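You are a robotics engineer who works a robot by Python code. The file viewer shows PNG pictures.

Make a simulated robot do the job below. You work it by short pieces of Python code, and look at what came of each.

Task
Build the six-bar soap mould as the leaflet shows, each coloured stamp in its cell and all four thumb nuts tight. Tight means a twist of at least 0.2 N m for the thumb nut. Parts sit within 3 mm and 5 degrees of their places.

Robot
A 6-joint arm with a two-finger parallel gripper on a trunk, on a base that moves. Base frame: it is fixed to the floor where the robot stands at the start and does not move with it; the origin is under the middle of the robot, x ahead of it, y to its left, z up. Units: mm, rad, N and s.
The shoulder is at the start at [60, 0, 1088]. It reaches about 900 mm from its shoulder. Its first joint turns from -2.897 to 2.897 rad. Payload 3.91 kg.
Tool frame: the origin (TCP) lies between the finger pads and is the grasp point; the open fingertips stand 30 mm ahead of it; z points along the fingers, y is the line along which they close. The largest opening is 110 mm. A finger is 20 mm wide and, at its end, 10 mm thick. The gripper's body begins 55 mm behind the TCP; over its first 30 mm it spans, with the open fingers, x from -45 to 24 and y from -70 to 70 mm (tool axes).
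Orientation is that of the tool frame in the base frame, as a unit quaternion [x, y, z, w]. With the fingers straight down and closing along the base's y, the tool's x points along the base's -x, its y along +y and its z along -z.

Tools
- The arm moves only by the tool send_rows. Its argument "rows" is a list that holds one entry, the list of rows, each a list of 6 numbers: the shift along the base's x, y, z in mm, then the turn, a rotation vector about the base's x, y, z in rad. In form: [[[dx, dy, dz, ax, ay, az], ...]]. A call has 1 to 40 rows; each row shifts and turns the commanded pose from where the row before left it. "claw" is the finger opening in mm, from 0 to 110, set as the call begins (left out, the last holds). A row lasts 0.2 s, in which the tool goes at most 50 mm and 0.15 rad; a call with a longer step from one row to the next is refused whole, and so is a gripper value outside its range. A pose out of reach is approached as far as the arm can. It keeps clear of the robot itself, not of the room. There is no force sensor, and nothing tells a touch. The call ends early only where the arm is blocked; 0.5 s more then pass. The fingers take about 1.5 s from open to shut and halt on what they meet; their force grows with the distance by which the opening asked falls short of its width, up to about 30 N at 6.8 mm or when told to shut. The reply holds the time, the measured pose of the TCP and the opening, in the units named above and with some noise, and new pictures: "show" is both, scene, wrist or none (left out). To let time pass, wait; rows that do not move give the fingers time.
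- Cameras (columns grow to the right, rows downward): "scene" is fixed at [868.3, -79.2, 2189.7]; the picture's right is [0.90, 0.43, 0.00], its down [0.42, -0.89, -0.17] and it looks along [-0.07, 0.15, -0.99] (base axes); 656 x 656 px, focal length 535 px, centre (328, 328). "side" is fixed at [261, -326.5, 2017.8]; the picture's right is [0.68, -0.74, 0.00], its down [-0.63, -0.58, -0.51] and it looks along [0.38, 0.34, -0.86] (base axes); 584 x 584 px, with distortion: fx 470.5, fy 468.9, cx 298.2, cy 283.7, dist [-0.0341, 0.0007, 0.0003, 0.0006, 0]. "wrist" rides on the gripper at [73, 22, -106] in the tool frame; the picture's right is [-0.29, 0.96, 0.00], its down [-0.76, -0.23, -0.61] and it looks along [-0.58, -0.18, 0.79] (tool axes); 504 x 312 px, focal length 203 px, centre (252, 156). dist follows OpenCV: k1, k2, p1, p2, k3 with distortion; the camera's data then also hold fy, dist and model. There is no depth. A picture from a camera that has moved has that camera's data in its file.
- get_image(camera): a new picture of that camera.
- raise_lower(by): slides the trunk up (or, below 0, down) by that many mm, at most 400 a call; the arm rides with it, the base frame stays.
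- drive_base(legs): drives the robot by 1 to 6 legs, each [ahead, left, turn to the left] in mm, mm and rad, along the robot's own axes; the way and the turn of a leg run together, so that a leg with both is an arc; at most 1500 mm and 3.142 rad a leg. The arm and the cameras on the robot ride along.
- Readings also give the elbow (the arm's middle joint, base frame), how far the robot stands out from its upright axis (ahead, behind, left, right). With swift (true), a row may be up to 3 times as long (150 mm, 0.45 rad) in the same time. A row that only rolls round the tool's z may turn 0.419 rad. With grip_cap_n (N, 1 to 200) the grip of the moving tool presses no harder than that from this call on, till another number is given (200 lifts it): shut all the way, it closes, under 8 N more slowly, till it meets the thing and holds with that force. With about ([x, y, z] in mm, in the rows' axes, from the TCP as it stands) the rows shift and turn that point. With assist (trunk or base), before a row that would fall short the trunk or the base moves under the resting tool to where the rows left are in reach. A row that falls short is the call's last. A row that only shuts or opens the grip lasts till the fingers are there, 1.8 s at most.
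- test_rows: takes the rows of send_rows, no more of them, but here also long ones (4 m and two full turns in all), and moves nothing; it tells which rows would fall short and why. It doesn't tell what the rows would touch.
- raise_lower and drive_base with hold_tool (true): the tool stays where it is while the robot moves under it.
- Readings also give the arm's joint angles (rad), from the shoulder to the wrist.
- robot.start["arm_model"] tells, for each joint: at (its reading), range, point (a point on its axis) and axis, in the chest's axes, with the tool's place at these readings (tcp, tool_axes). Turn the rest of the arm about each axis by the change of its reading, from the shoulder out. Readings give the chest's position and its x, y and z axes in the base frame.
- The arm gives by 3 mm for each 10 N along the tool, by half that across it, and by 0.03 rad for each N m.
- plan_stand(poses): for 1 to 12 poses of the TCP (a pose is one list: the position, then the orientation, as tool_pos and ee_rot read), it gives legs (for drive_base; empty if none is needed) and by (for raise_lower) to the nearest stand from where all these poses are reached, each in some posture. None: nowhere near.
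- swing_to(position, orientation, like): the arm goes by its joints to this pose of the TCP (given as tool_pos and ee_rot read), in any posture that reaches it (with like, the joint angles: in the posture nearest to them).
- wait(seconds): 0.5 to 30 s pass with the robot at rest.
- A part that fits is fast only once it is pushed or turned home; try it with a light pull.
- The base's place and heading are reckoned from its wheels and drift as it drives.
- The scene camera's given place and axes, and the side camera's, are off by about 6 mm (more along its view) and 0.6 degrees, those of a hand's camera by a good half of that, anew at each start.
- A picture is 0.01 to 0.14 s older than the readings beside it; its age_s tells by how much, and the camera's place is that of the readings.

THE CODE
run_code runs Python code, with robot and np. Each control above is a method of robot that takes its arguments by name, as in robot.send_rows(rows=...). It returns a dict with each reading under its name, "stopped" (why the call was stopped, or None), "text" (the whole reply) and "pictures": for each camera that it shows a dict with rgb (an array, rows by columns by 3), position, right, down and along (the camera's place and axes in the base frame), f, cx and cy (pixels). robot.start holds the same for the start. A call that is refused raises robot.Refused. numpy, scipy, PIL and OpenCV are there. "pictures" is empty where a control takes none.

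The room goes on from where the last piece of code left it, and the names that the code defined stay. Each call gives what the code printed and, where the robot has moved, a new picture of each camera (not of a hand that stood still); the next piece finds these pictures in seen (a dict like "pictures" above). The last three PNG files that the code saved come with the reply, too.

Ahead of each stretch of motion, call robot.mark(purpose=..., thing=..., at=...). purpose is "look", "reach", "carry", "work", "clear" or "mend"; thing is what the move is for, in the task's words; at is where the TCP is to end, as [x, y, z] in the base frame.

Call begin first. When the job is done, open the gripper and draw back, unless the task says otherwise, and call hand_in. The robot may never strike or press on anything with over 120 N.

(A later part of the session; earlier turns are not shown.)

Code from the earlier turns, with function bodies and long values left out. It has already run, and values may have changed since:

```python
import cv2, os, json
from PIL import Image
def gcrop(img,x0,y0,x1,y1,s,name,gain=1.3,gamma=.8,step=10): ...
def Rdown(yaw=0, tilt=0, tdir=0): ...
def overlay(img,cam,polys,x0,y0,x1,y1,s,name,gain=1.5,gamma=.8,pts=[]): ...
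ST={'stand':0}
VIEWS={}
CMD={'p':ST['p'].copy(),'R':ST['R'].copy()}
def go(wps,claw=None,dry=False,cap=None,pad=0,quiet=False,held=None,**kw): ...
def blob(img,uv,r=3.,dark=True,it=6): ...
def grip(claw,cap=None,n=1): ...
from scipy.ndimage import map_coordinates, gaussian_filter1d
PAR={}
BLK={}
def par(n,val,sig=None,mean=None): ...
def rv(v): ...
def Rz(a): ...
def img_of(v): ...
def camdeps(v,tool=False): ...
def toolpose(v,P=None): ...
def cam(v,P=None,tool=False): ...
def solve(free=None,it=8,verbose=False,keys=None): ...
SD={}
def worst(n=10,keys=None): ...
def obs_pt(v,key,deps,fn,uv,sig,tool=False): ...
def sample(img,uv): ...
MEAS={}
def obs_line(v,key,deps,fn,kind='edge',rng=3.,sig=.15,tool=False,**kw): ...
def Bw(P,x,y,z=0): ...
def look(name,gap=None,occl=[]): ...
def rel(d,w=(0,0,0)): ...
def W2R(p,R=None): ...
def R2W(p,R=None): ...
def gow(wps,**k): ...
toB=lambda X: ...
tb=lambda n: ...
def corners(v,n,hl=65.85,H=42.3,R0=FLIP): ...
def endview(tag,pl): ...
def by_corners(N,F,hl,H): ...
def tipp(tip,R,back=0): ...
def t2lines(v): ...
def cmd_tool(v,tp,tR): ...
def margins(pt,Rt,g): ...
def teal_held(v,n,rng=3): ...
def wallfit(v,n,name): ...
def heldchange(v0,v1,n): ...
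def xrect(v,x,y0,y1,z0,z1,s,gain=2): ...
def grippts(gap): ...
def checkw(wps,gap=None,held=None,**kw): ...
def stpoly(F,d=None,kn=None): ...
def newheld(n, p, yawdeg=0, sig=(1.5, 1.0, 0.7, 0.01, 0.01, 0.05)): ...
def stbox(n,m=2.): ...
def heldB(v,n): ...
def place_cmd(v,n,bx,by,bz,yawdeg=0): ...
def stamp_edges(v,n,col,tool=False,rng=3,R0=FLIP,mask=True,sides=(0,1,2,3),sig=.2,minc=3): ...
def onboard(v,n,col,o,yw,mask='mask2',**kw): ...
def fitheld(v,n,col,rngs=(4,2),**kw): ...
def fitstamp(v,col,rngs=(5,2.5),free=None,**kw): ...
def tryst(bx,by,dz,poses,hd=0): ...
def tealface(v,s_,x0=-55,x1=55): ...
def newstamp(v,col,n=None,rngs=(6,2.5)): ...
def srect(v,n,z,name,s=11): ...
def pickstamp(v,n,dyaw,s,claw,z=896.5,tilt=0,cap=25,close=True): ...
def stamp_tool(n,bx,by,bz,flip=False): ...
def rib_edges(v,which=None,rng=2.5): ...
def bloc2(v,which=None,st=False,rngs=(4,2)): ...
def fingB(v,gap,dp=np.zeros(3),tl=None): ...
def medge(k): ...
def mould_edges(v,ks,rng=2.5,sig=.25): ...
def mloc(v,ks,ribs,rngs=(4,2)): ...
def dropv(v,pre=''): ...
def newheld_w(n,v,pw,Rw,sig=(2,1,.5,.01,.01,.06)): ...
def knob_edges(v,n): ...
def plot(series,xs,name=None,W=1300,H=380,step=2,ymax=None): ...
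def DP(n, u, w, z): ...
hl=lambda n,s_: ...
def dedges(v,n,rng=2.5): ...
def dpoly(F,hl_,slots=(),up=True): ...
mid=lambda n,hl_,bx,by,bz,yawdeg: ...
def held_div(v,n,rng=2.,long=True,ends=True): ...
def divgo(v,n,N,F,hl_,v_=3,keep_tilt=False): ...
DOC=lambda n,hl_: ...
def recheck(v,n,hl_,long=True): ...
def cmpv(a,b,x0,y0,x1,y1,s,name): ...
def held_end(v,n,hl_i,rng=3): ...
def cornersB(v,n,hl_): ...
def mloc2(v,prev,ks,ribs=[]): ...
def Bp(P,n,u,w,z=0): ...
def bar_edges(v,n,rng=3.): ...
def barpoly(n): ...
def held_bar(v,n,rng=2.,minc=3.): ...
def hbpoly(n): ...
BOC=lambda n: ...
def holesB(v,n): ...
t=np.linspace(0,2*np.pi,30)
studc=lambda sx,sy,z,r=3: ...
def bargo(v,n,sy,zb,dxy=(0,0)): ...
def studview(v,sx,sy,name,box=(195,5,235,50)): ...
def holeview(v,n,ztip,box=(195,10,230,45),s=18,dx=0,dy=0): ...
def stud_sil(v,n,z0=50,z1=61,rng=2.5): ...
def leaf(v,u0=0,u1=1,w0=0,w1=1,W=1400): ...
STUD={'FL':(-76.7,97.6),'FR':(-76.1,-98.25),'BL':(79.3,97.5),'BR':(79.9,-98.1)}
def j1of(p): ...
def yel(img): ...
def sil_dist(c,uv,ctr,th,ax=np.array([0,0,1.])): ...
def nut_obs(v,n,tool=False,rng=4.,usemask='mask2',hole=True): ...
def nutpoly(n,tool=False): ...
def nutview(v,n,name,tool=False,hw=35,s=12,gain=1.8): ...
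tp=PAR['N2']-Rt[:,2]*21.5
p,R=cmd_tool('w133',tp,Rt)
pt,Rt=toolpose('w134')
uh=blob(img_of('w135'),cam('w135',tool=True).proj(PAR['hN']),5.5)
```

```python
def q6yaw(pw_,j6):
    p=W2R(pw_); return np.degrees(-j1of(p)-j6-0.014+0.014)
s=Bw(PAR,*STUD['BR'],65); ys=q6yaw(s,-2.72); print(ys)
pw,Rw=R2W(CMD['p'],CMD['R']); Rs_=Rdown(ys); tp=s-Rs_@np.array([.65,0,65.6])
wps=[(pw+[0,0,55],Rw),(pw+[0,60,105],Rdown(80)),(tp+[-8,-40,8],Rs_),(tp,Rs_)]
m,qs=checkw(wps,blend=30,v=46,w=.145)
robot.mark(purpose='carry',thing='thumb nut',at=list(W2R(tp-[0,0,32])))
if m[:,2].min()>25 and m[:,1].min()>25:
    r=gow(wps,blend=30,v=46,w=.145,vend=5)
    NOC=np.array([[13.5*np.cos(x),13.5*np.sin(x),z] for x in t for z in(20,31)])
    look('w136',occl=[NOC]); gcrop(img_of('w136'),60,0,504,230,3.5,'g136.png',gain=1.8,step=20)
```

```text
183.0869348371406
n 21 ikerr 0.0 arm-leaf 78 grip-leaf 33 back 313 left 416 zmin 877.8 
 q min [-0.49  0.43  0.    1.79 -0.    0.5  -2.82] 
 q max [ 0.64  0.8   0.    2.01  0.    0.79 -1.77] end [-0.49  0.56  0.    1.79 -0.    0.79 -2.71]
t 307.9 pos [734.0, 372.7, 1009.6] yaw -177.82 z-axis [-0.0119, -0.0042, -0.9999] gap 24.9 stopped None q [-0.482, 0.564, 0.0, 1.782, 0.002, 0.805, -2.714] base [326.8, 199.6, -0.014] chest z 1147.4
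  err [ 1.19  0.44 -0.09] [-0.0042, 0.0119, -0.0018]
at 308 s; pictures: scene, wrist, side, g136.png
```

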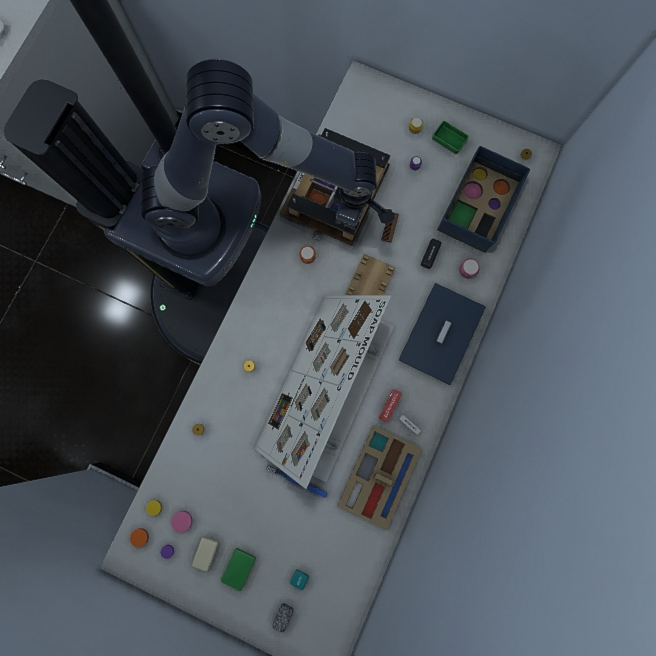

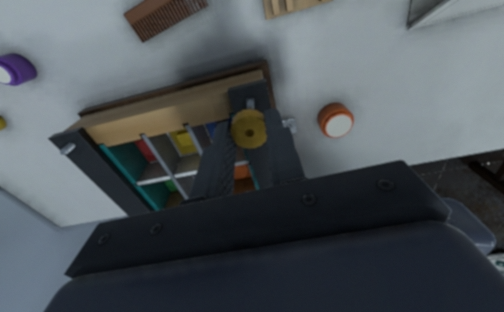

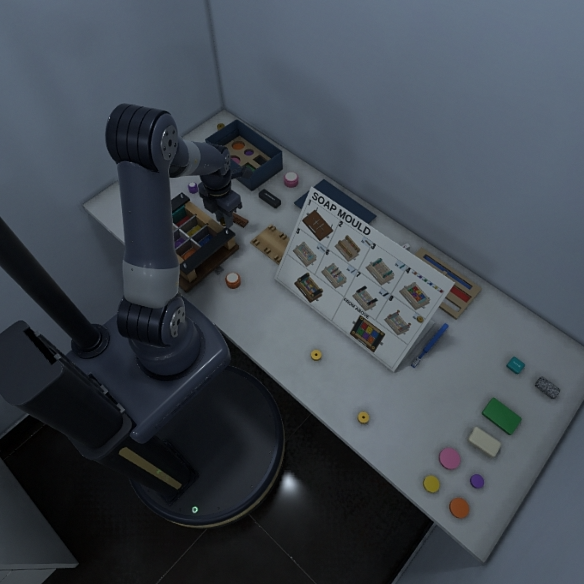

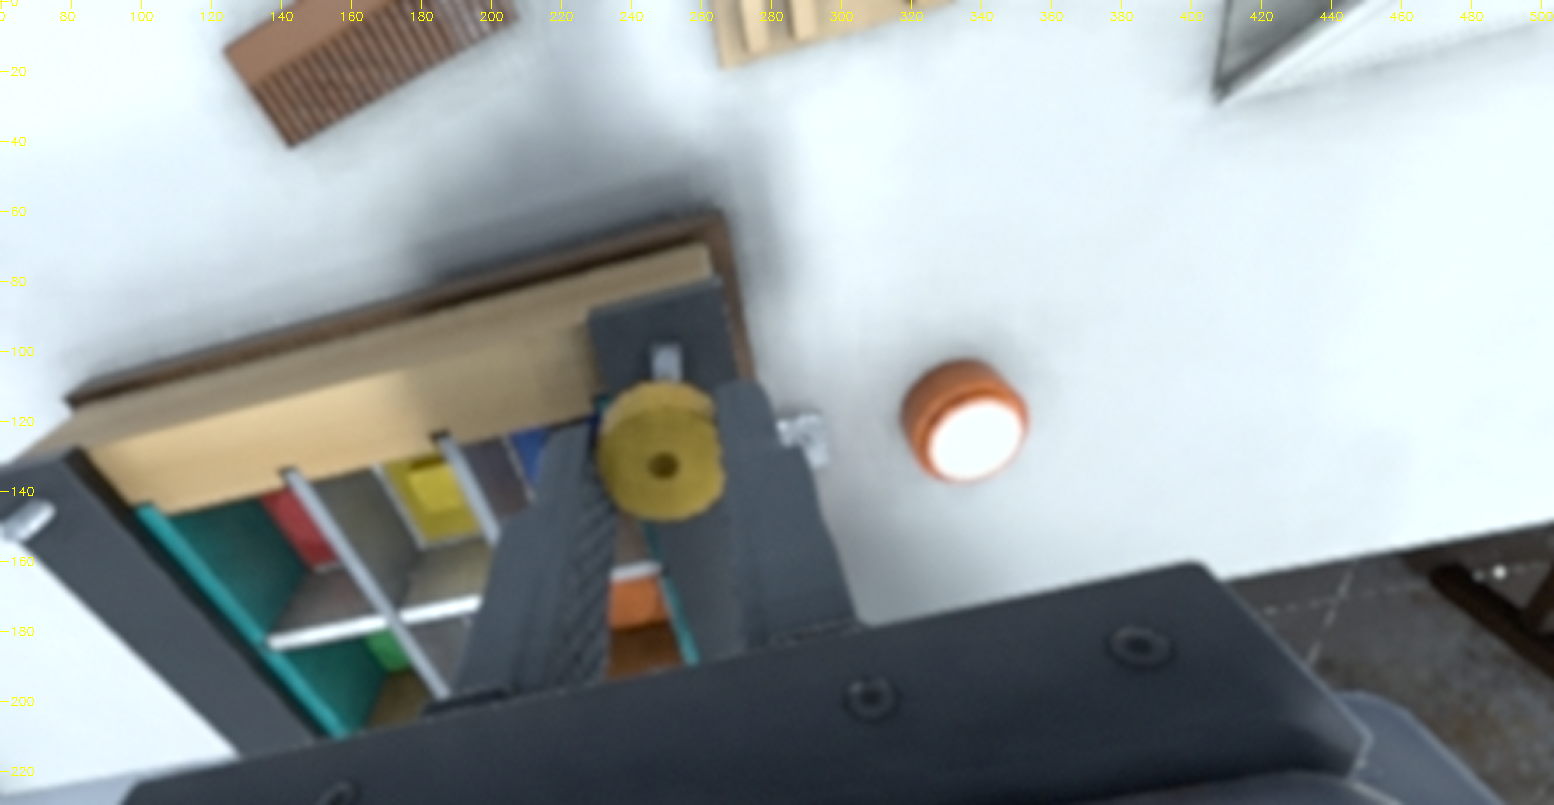

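```python
mloc('w136',['Bi','Li','Ri'],[],(5,3,1.5)); print(SD['dv_w136'])
def studpoly(s,z0=50.6,z1=65):
    cs=lambda z,r:[Bw(PAR,s[0]+r*np.cos(x),s[1]+r*np.sin(x),z) for x in t]
    return [cs(z0,3),cs(z1-1,3),cs(z1,2)]
par('barR',np.r_[Bw(PAR,2.0,-98.05,50.8),PAR['board'][3]+.001],[1,1,1,.005])
a=overlay(img_of('w136'),cam('w136'),studpoly(STUD['BR'])+barpoly('barR')[:1],220,70,280,130,14,None,gain=2.2); b=gcrop(img_of('w136'),220,70,280,130,14,None,gain=2.2)
Image.fromarray(np.hstack([a,b])).save('o136.png')
def nutB(v,n='hN',h=12):
    pt,Rt=toolpose(v); o=toB(pt+Rt@(PAR[n]+[0,0,h])); ax=Rz(-PAR['board'][3])@Rt[:,2]; print('nut bottom',o,'tool axis',np.round(ax,4).tolist(),'axis point',toB(pt+Rt@[0,0,PAR[n][2]+h])); return o
nutB('w136'); print(blob(img_of('w136'),(249.6,133.2),5.5))
overlay(img_of('w136'),cam('w136'),barpoly('barL')+studpoly(STUD['BL'])+[[Bw(PAR,-65,25.2,40),Bw(PAR,66,25.2,40)],[Bw(PAR,-65,-25.8,40),Bw(PAR,66,-25.8,40)],[Bw(PAR,.65,-75,40),Bw(PAR,.65,75,40)]],40,90,270,220,7,'o136b.png',gain=2)
```

```text
{'Bi': 32, 'Li': 25, 'Ri': 6} 0 [-0.1769, -1.2195, -0.521, -0.0021, -0.0006, 0.0014]
[(('w136', 'mRi0'), np.float64(0.5), np.float64(-0.2)), (('w136', 'mBi1'), np.float64(0.5), np.float64(-0.0)), (('w136', 'mBi0'), np.float64(0.4), np.float64(0.2)), (('w136', 'mLi1'), np.float64(0.4), np.float64(0.1))]
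[0.25 0.28 0.39 0.   0.   0.  ]
nut bottom [ 78.65 -97.81  96.19] tool axis [-0.0093, -0.0052, -0.9999] axis point [ 78.   -97.82  96.2 ]
[249.59 133.26]
at 308 s; pictures: o136.png, o136b.png
```

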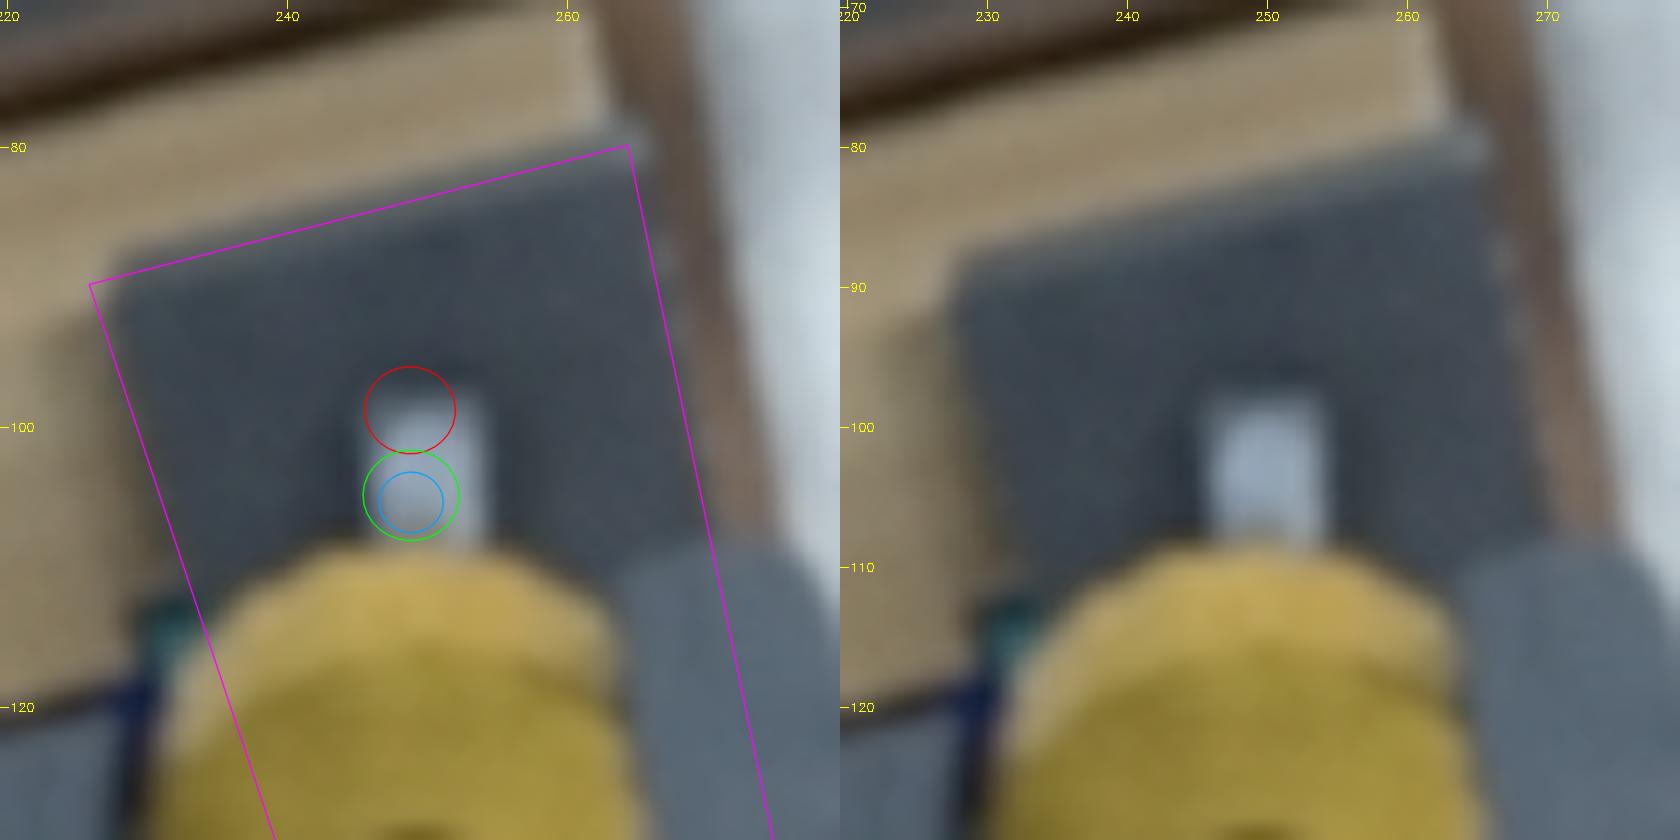

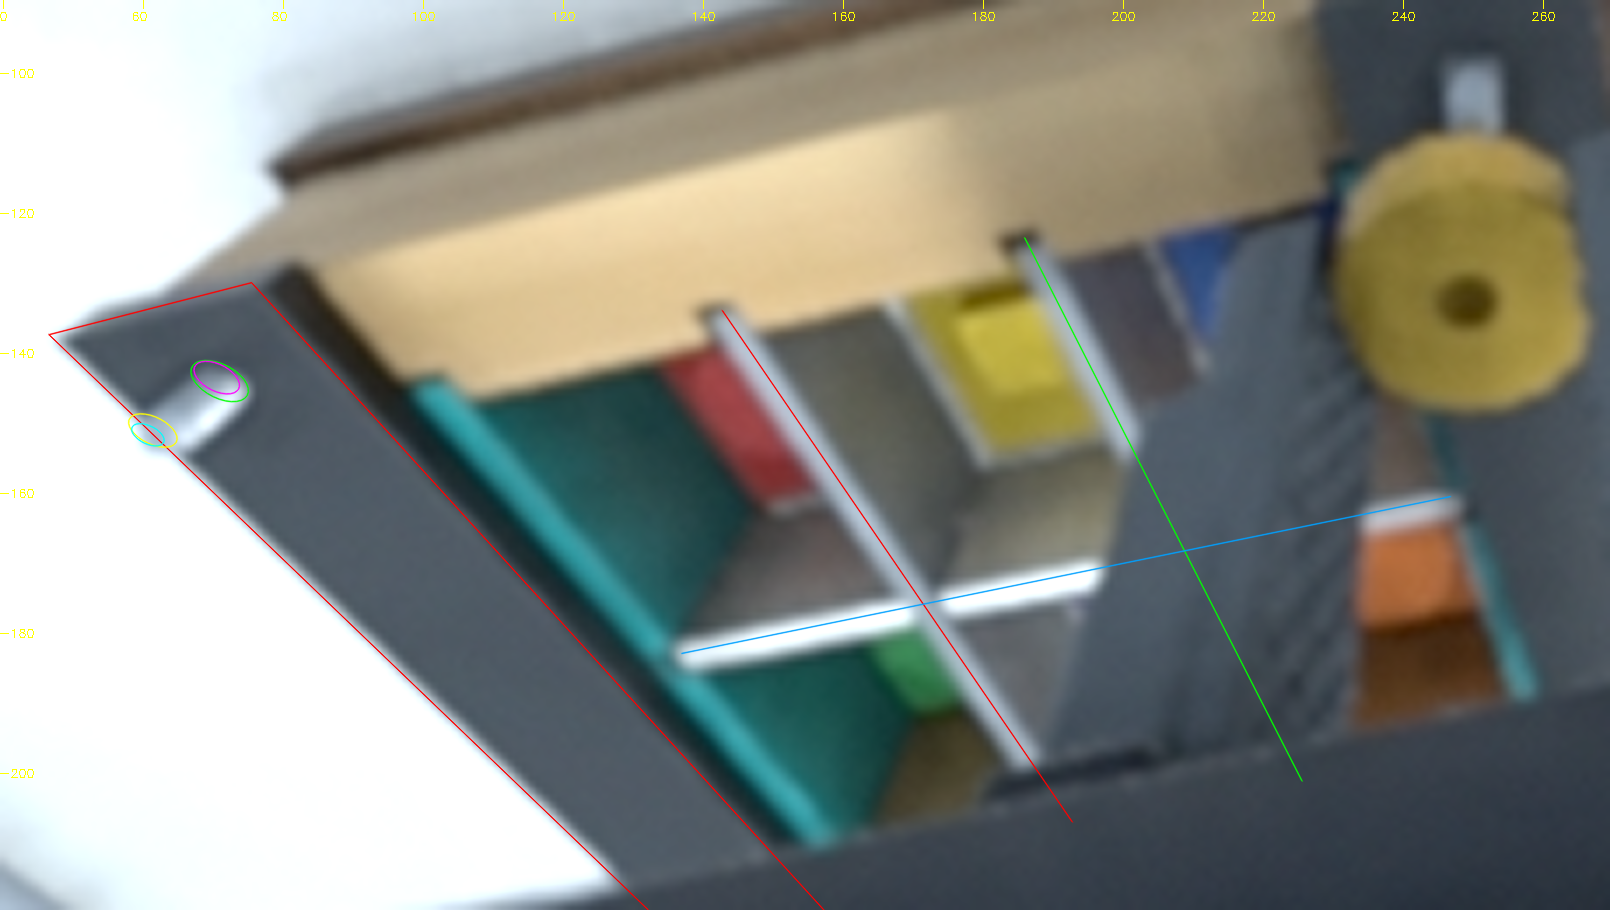

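```python
def placed_edges(v,n,rng=2.5):
    b=PAR[n]; c=Rz(-b[3])@(cam(v).p-b[:3]); hl_,hw_,th=PAR['bard']; out={}
    for s_ in(1,-1):
        for j,(a0,a1) in enumerate(((-89,-62),(-55,0),(0,55),(62,89))):
            if s_*c[1]>hw_+15: continue
            out['L%d%d'%(s_,j)]=obs_line(v,'p%sL%d%d'%(n,s_,j),[n,'bard'],lambda P,s_=s_,a0=a0,a1=a1:(Bp(P,n,a0,s_*P['bard'][1]),Bp(P,n,a1,s_*P['bard'][1])),rng=rng,sig=.3,minc=4)
        zz=8.3 if s_*c[0]>hl_ else 0.
        out['E%d'%s_]=obs_line(v,'p%sE%d'%(n,s_),[n,'bard'],lambda P,s_=s_,zz=zz:(Bp(P,n,s_*P['bard'][0],-13,-zz),Bp(P,n,s_*P['bard'][0],13,-zz)),rng=rng,sig=.3,minc=4)
    return {k:x for k,x in out.items() if x}
par('barR',np.r_[Bw(PAR,1.2,-98.6,50.6),PAR['board'][3]+.001],[1.5,1.5,.2,.003])
for r_ in(2.5,1.5): print(placed_edges('w136','barR',r_)); solve(free=['barR'])
print(toB(PAR['barR'][:3]),PAR['barR'][3]-PAR['board'][3],toB(Bp(PAR,'barR',78,0))); worst(5,lambda k:k[0]=='w136' and k[1][0]=='p')
def studprof(v,s,z0=55,z1=62):
    c=cam(v); d=toB(c.p)[:2]-s; d/=np.linalg.norm(d); e=np.array([-d[1],d[0]]); o=np.arange(-7,7.01,.1); out=[]
    for z in np.arange(z0,z1+.1,1):
        U=c.proj(np.array([Bw(PAR,*(np.array(s)+e*a),z) for a in o])); out.append(sample(img_of(v),U).mean(1))
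    pr=np.mean(out,0); g=gaussian_filter1d(pr,3,order=1); l=o[np.argmax(np.where(o<0,g,-9))]; r_=o[np.argmin(np.where(o>0,g,9))]
    print('edges',l,r_,'centre',np.array(s)+e*(l+r_)/2,'e',e); return np.array(s)+e*(l+r_)/2
studprof('w136',(78.95,-98.9))
a=overlay(img_of('w136'),cam('w136'),studpoly((78.95,-98.9))+barpoly('barR')[:1],220,70,280,130,14,None,gain=2.2); b=gcrop(img_of('w136'),235,90,265,120,28,None,gain=2.2)
Image.fromarray(np.hstack([a,b])).save('o136.png')
```

```text
{'L11': 2, 'L13': 2, 'E1': 11, 'L-13': 2}
{'L11': 3, 'L13': 2, 'E1': 11, 'L-13': 2}
[  0.62 -98.37  50.65] 0.0015839357449919742 [ 78.62 -98.25  50.65]
[(('w136', 'pbarRL13'), np.float64(2.5), np.float64(-1.7)), (('w136', 'pbarRL-13'), np.float64(0.8), np.float64(0.8)), (('w136', 'pbarRL11'), np.float64(0.3), np.float64(0.0)), (('w136', 'pbarRE1'), np.float64(0.1), np.float64(-0.0))]
edges -3.400000000000013 3.2999999999999634 centre [ 78.94 -98.95] e [0.23 0.97]
at 308 s; pictures: o136.png
```

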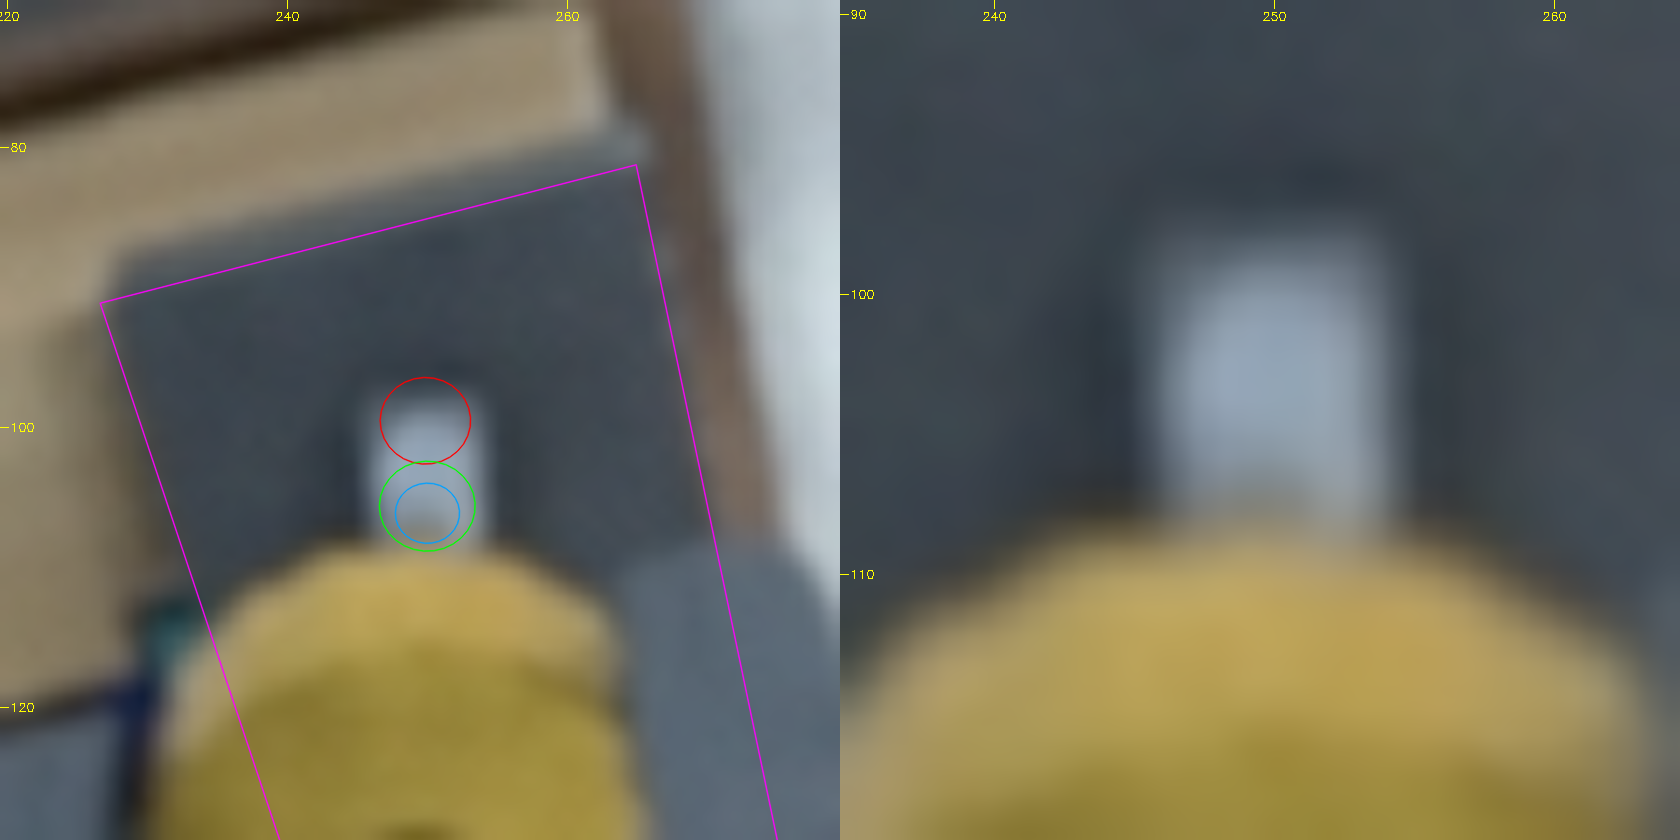

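```python
def nutgo(v,s,zb,n='hN',h=12,ft=.7):
    pt,Rt=toolpose(v); w=np.cross(Rt[:,2],[0,0,-1.])*ft; Rn=rv(w)@Rt
    tp=Bw(PAR,s[0],s[1],zb)-Rn@(PAR[n]+[0,0,h]); p,R=cmd_tool(v,tp,Rn); print('move',p-CMD['p'],'turn',np.round(w,4).tolist()); return p,R
p,R=nutgo('w136',(78.7,-98.9),70)
r=go([(p+[0,0,10],R),(p,R)],v=10,vend=3,blend=4)
look('w137',occl=[NOC]); PAR['dv_w137'][:]=PAR['dv_w136']
def nloc(v,prev,ks,bar,rngs=(5,3,1.5)):
    dropv(v,'m'); dropv(v,'p'); PAR['dv_'+v][:]=PAR['dv_'+prev] if prev else 0
    for r_ in rngs:
        o=mould_edges(v,ks,r_); o2=placed_edges(v,bar,r_) if bar else {}; solve(free=['dv_'+v])
    print(o,o2,np.round(PAR['dv_'+v],4).tolist(),SD['dv_'+v][:3]); worst(3,lambda k:k[0]==v)
nloc('w137','w136',['Bi','Li','Ri'],'barR'); nutB('w137')
overlay(img_of('w137'),cam('w137'),studpoly((78.7,-98.9))+barpoly('barR')[:1],190,70,310,170,12,'o137.png',gain=2.2)
```

```text
move [ -0.18  -1.21 -26.19] turn [0.0037, -0.0065, 0.0]
t 309.0 pos [733.5, 373.0, 983.3] yaw -177.59 z-axis [-0.002, -0.002, -1.0] gap 24.9 stopped None q [-0.48, 0.621, 0.0, 1.798, 0.0, 0.724, -2.716] base [326.8, 199.6, -0.014] chest z 1147.4
  err [ 0.87  1.95 -0.2 ] [-0.0057, 0.0085, 0.0022]
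{'Bi': 34, 'Li': 21, 'Ri': 0} {'L13': 2, 'E1': 12} [-1.9527, -0.8705, -3.3816, -0.01, -0.002, 0.0088] [0.2  0.23 0.38]
[(('w137', 'pbarRL13'), np.float64(2.5), np.float64(2.5)), (('w137', 'mLi0'), np.float64(0.9), np.float64(-0.9)), (('w137', 'mBi0'), np.float64(0.7), np.float64(0.6))]
nut bottom [ 78.12 -98.26  66.84] tool axis [-0.002, -0.0114, -0.9999] axis point [ 77.46 -98.27  66.84]
at 309 s; pictures: scene, wrist, side, o137.png
```

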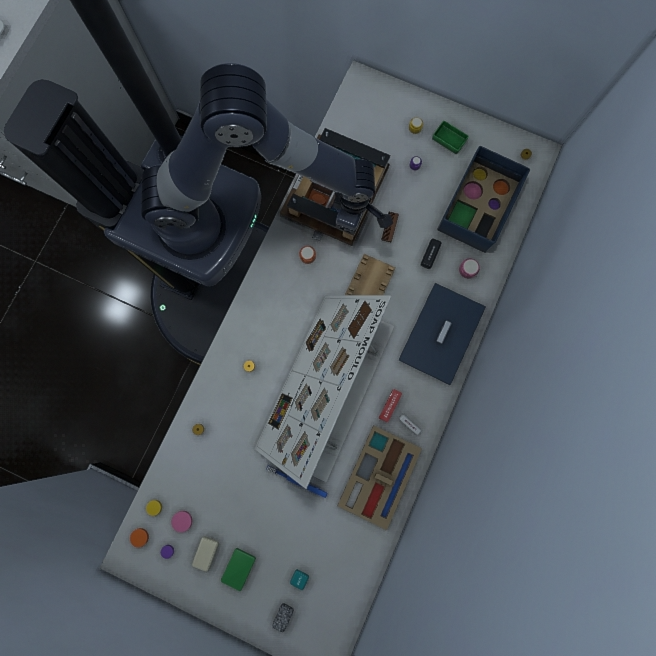

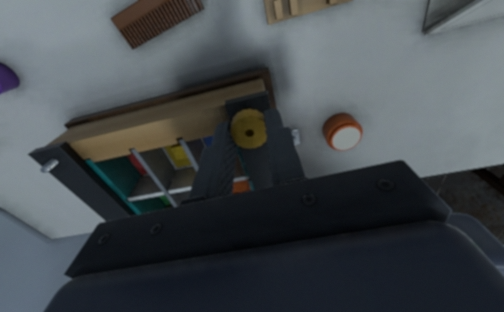

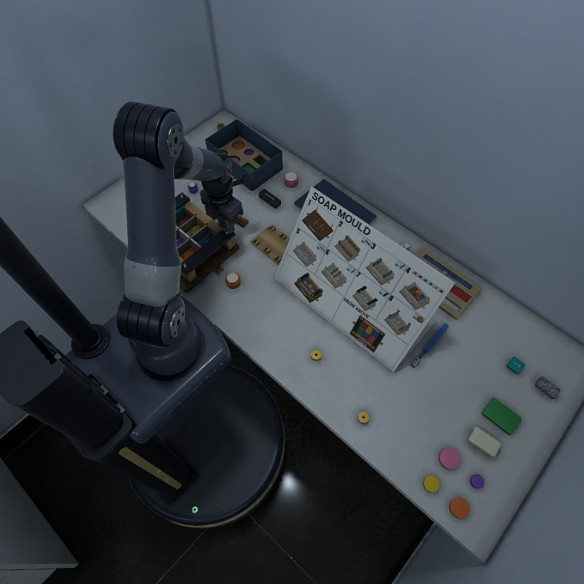

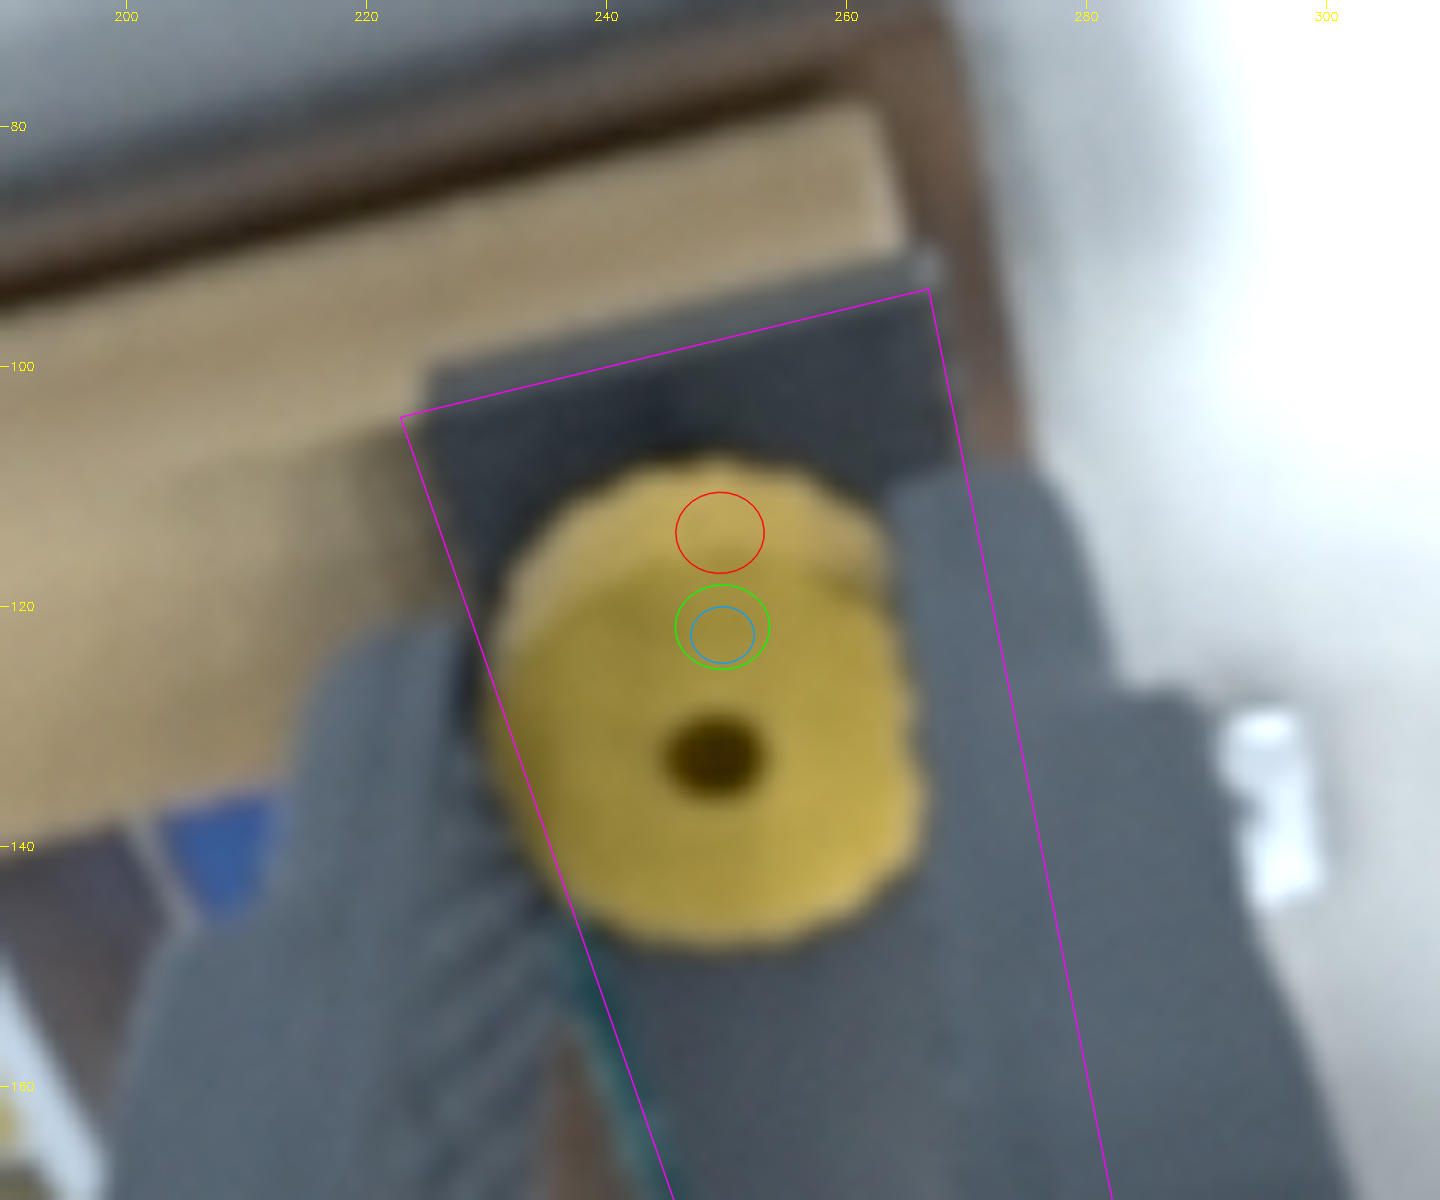

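```python
from scipy.ndimage import minimum_filter, gaussian_filter
from scipy.optimize import least_squares
print(PAR['bedge'])
def mboxes():
    xf,xb,yl=PAR['bedge']; xf=-abs(xf)
    B=[(xf,abs(xb),-abs(yl),abs(yl),-18,0),(62,89.3,-113,113,0,42.2),(-88,-60.85,-113,113,0,42.2),(-65,66,72.7,84.6,0,42),(-65,66,-85.5,-73.9,0,42),
       (-1.5,2.8,-77,76,0,40),(-65,66,23,27.4,0,40),(-65,66,-28,-23.6,0,40),(-61,62,-74,73,0,9),(-90.5,92,80,115.3,42,50.6),(-90.5,92,-116,-80.6,42,50.6)]
    for s in STUD.values(): B.append((s[0]-3,s[0]+3,s[1]-3,s[1]+3,50,65))
    return B+EXTRA
EXTRA=[]
def depthmap(c):
    U=np.stack(np.meshgrid(np.arange(504)+.5,np.arange(312)+.5),-1).reshape(-1,2); d=c.ray(U); d/=np.linalg.norm(d,axis=1)[:,None]; db=d@Rz(PAR['board'][3]); o=toB(c.p)
    with np.errstate(divide='ignore',invalid='ignore'):
        T=np.full(len(U),1e4)
        for b in mboxes():
            lo=(np.array(b[0::2])-o)/db; hi=(np.array(b[1::2])-o)/db; t0=np.minimum(lo,hi).max(1); t1=np.maximum(lo,hi).min(1); T=np.where((t0<t1)&(t0>0),np.minimum(T,t0),T)
    return T.reshape(312,504),d.reshape(312,504,3)
def dog(img,s=1.):
    L=np.log(img.astype(float)+12); return np.stack([gaussian_filter(L[...,k],s)-gaussian_filter(L[...,k],s*2.6) for k in range(3)],-1)
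def dense(a,b,init=None,rmax=170,name=None,sp=1.2,sr=.003):
    ca=cam(a); T,d=depthmap(ca); Tm=minimum_filter(T,5); ma=cv2.dilate(VIEWS[a]['mask'],np.ones((5,5),np.uint8)); mb=cv2.dilate(VIEWS[b]['mask'],np.ones((5,5),np.uint8))
    X=ca.p+d*Tm[...,None]; k='dv_'+b; PAR[k][:]=PAR['dv_'+a] if init is None else init; prior=np.r_[PAR['dv_'+a]]
    pa=toolpose(a)[0]; sc=np.linalg.norm(cam(a).p-pa+[0,0,60])
    for s in(2.2,1.4,.9):
        ratio=np.clip((ca.p[2]-925)/(cam(b).p[2]-925),.6,1.6); A=dog(img_of(a),s); Bm=dog(img_of(b),s*ratio)
        sel=(Tm<1e3)&(ma==0)&(np.abs(A).max(-1)>.035)&(np.linalg.norm((X-pa)[...,:2],axis=-1)<rmax); sel[:4]=0; sel[:,:4]=0; sel[:,-4:]=0
        Xs=X[sel]; As=A[sel]; U=cam(b).proj(Xs); ok=(U[:,0]>5)&(U[:,0]<499)&(U[:,1]>5)&(U[:,1]<306); ok[ok]&=mb[U[ok,1].astype(int),U[ok,0].astype(int)]==0; Xs=Xs[ok]; As=As[ok]
        def f(x):
            PAR[k][:]=x; r=(sample(Bm,cam(b).proj(Xs))-As).ravel()/.04; r=r/np.sqrt(1+np.abs(r)); return np.r_[r/np.sqrt(len(r)/150),(x-prior)/([sp]*3+[sr]*3)]
        o=least_squares(f,PAR[k].copy(),x_scale=[1]*3+[.005]*3,diff_step=None,jac=lambda x:np.stack([(f(x+e)-f(x-e))/(2*e.sum()) for e in np.diag([.1]*3+[.0005]*3)],1),max_nfev=15); PAR[k][:]=o.x
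    Bs=sample(Bm,cam(b).proj(Xs)); print('n',len(Xs),'corr %.3f'%np.corrcoef(As.ravel(),Bs.ravel())[0,1],np.round(PAR[k],4).tolist(),'sd',np.sqrt(np.diag(np.linalg.inv(o.jac.T@o.jac)))[:3])
    if name:
        W=sample(img_of(b),cam(b).proj(np.where(Tm[...,None]<1e3,X,ca.p+d*((ca.p[2]-861)/np.maximum(-d[...,2],.1))[...,None]))); g=lambda I:np.clip(I.mean(-1)*2,0,255)
        Image.fromarray(cv2.resize(np.dstack([g(img_of(a)),g(W),g(W)]).astype(np.uint8)[:230],None,fx=3,fy=3,interpolation=cv2.INTER_CUBIC)).save(name)
dropv('w137','m'); dropv('w137','p')
dense('w136','w137',name='d137.png'); nutB('w137'); dense('w136','w137',rmax=90); nutB('w137')
```

```text
[-111.11   92.63  121.25]
n 5598 corr 0.953 [-0.3022, -1.0872, 0.5831, -0.0019, -0.0013, 0.0012] sd [0.27 0.32 0.45]
nut bottom [ 79.74 -98.2   70.8 ] tool axis [-0.0029, -0.0033, -1.0] axis point [ 79.08 -98.21  70.8 ]
n 2315 corr 0.973 [-0.2174, -1.2104, 0.9269, -0.002, -0.0014, 0.0008] sd [0.28 0.3  0.44]
nut bottom [ 79.83 -98.33  71.14] tool axis [-0.0028, -0.0034, -1.0] axis point [ 79.17 -98.34  71.14]
at 309 s; pictures: d137.png
```

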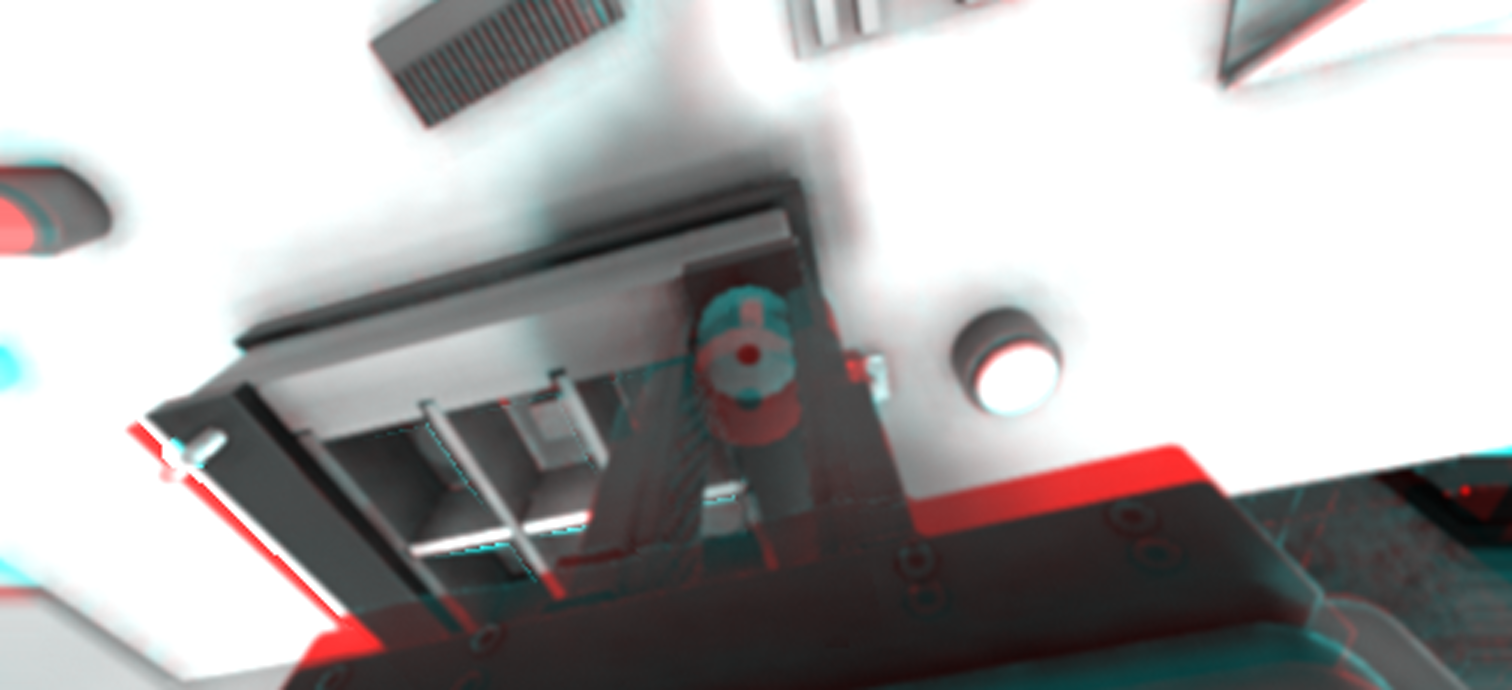

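```python
r=go([rel([-1.0,-0.55,-1.5]),rel([-1.0,-0.55,-4.5])],v=2.5,vend=2,blend=.5); print(ST['r']['chest axes'])
look('w138',occl=[NOC]); dense('w137','w138',rmax=130); nutB('w138'); print(blob(img_of('w138'),(249.6,133.2),5.5))
```

```text
t 310.0 pos [732.3, 370.9, 978.5] yaw -177.59 z-axis [-0.002, -0.0, -1.0] gap 24.9 stopped None q [-0.478, 0.627, 0.0, 1.806, 0.003, 0.709, -2.719] base [326.8, 199.7, -0.014] chest z 1147.5
  err [ 0.67  0.4  -0.5 ] [-0.0037, 0.0086, 0.0022]
[[0.9999, -0.0135, -0.0005], [0.0135, 0.9999, -0.001], [0.0005, 0.001, 1.0]]
n 4372 corr 0.987 [-0.1067, -0.3076, -0.0395, -0.0021, -0.001, 0.0005] sd [0.27 0.31 0.43]
nut bottom [ 77.92 -99.31  67.52] tool axis [-0.0017, -0.001, -1.0] axis point [ 77.27 -99.32  67.52]
[249.51 133.19]
at 310 s; pictures: scene, wrist, side
```

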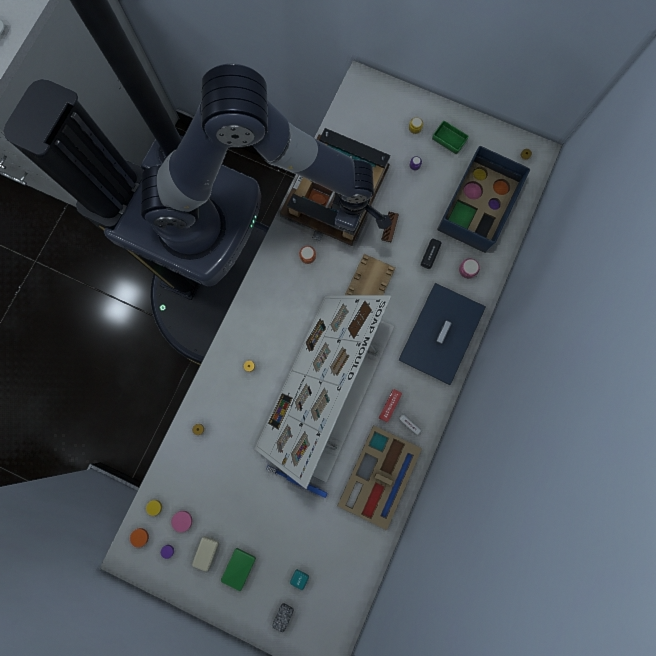

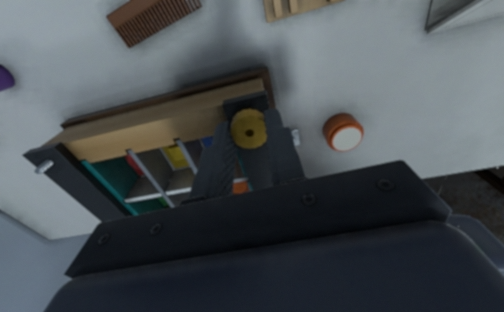

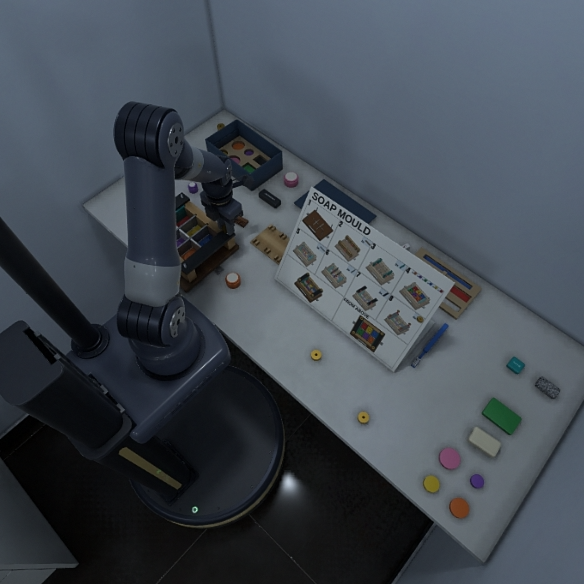

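```python
r=go([rel([0.7,0.3,-1.0]),rel([0.7,0.3,-4.5])],v=2,vend=1.5,blend=.4); print(ST['r']['chest axes'])
look('w139',occl=[NOC]); dense('w137','w139',init=PAR['dv_w138'],rmax=130); nutB('w139'); print(blob(img_of('w139'),(249.6,133.2),5.5))
Image.fromarray(np.hstack([gcrop(img_of(v),215,85,285,160,10,None,gain=2) for v in('w138','w139')])).save('c139.png')
```

```text
t 311.1 pos [733.6, 370.5, 974.6] yaw -177.59 z-axis [-0.002, -0.0, -1.0] gap 24.9 stopped None q [-0.48, 0.641, 0.0, 1.808, 0.003, 0.696, -2.717] base [326.8, 199.7, -0.014] chest z 1147.4
  err [ 1.27 -0.3   0.1 ] [-0.0037, 0.0086, 0.0022]
[[0.9999, -0.0136, -0.0005], [0.0136, 0.9999, -0.001], [0.0005, 0.001, 1.0]]
n 4233 corr 0.978 [-0.6107, -0.6188, 0.9865, -0.0017, -0.0007, 0.0003] sd [0.26 0.29 0.42]
nut bottom [ 78.11 -98.9   62.42] tool axis [-0.0019, -0.0015, -1.0] axis point [ 77.45 -98.91  62.42]
[249.5  133.17]
at 311 s; pictures: scene, wrist, side, c139.png
```

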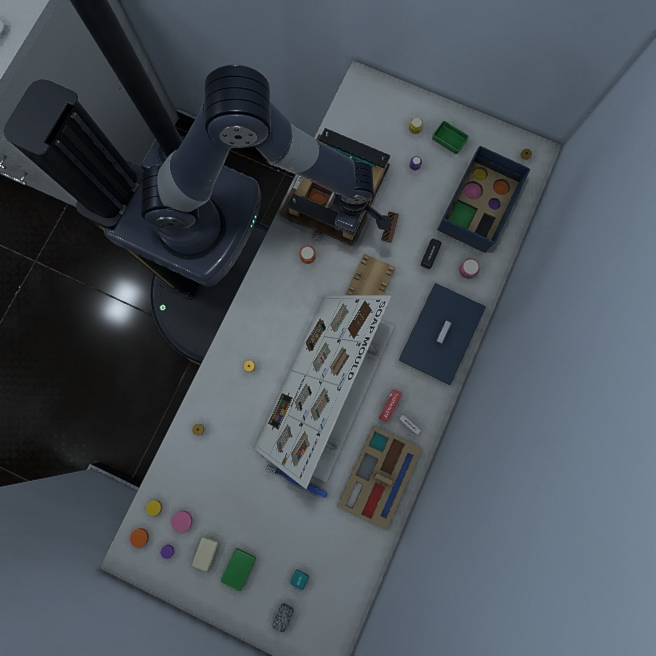

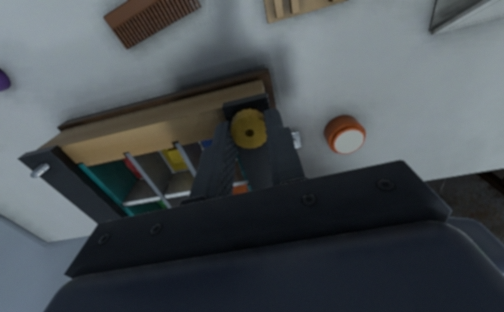

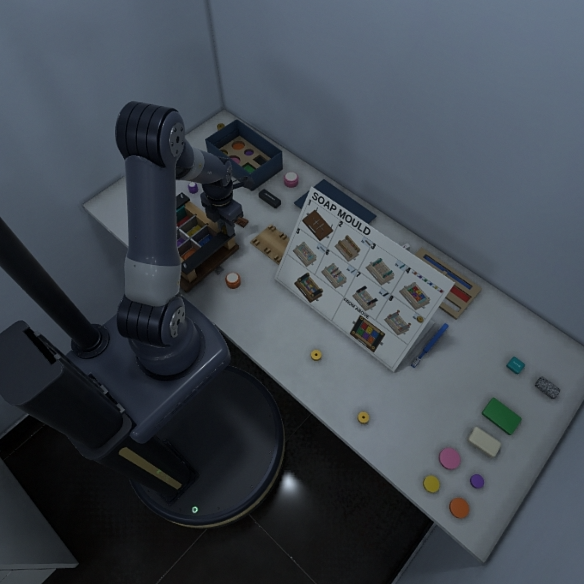

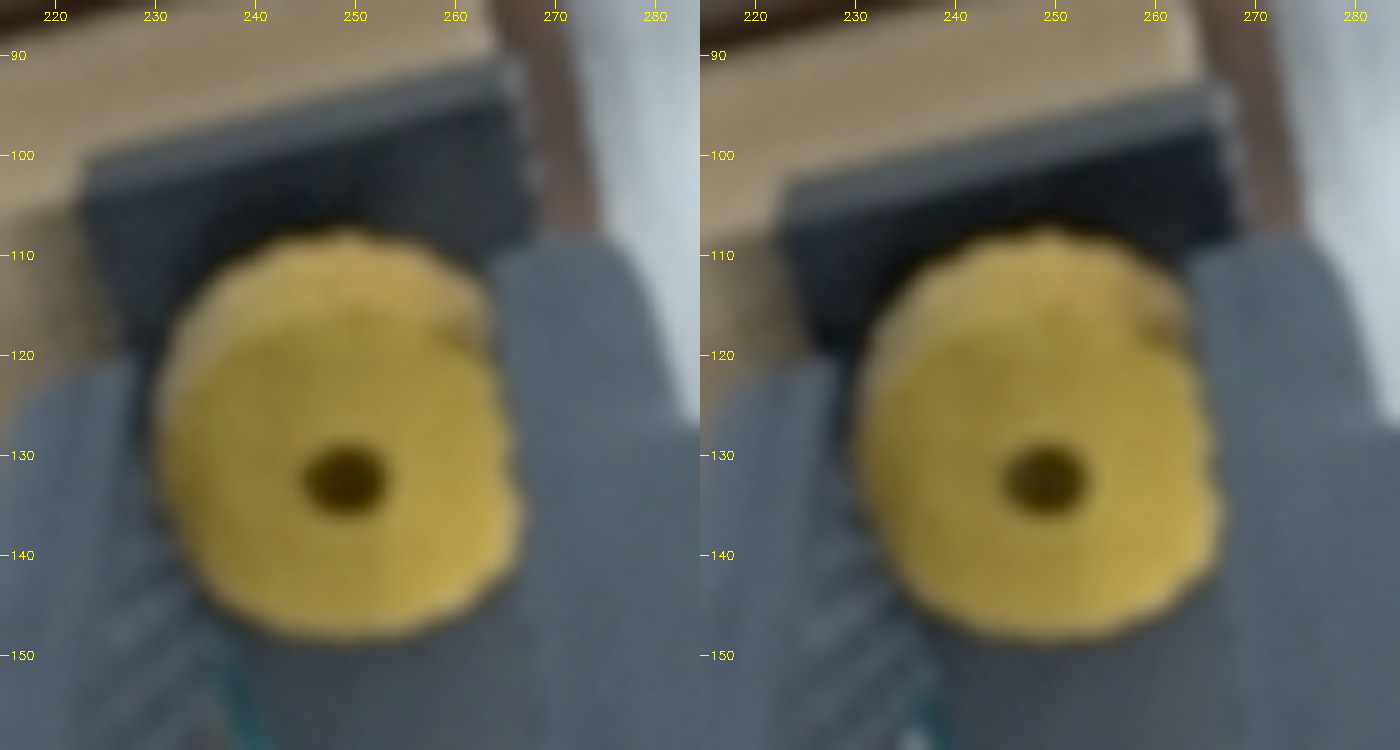

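```python
r=go([rel([0.4,0.0,-3.5])],v=2,vend=1.5); print(ST['r']['chest axes'])
look('w140',occl=[NOC]); dense('w139','w140',rmax=130); nutB('w140'); print(blob(img_of('w140'),(249.6,133.2),5.5))
Image.fromarray(np.hstack([gcrop(img_of(v),215,85,285,160,10,None,gain=2) for v in('w139','w140')])).save('c140.png')
```

```text
t 311.9 pos [732.7, 372.4, 971.9] yaw -177.82 z-axis [-0.006, 0.0019, -1.0] gap 24.9 stopped None q [-0.48, 0.649, 0.0, 1.806, 0.005, 0.691, -2.717] base [326.8, 199.7, -0.014] chest z 1147.5
  err [-0.03  1.6   0.9 ] [-0.0017, 0.0126, -0.0018]
[[0.9999, -0.0136, -0.0003], [0.0136, 0.9999, -0.001], [0.0003, 0.001, 1.0]]
n 4514 corr 0.987 [-1.4758, 0.254, 0.82, -0.0016, -0.0002, 0.0003] sd [0.24 0.28 0.42]
nut bottom [ 77.79 -98.55  59.43] tool axis [-0.0035, -0.0013, -1.0] axis point [ 77.13 -98.56  59.44]
[249.54 133.21]
at 312 s; pictures: scene, wrist, side, c140.png
```

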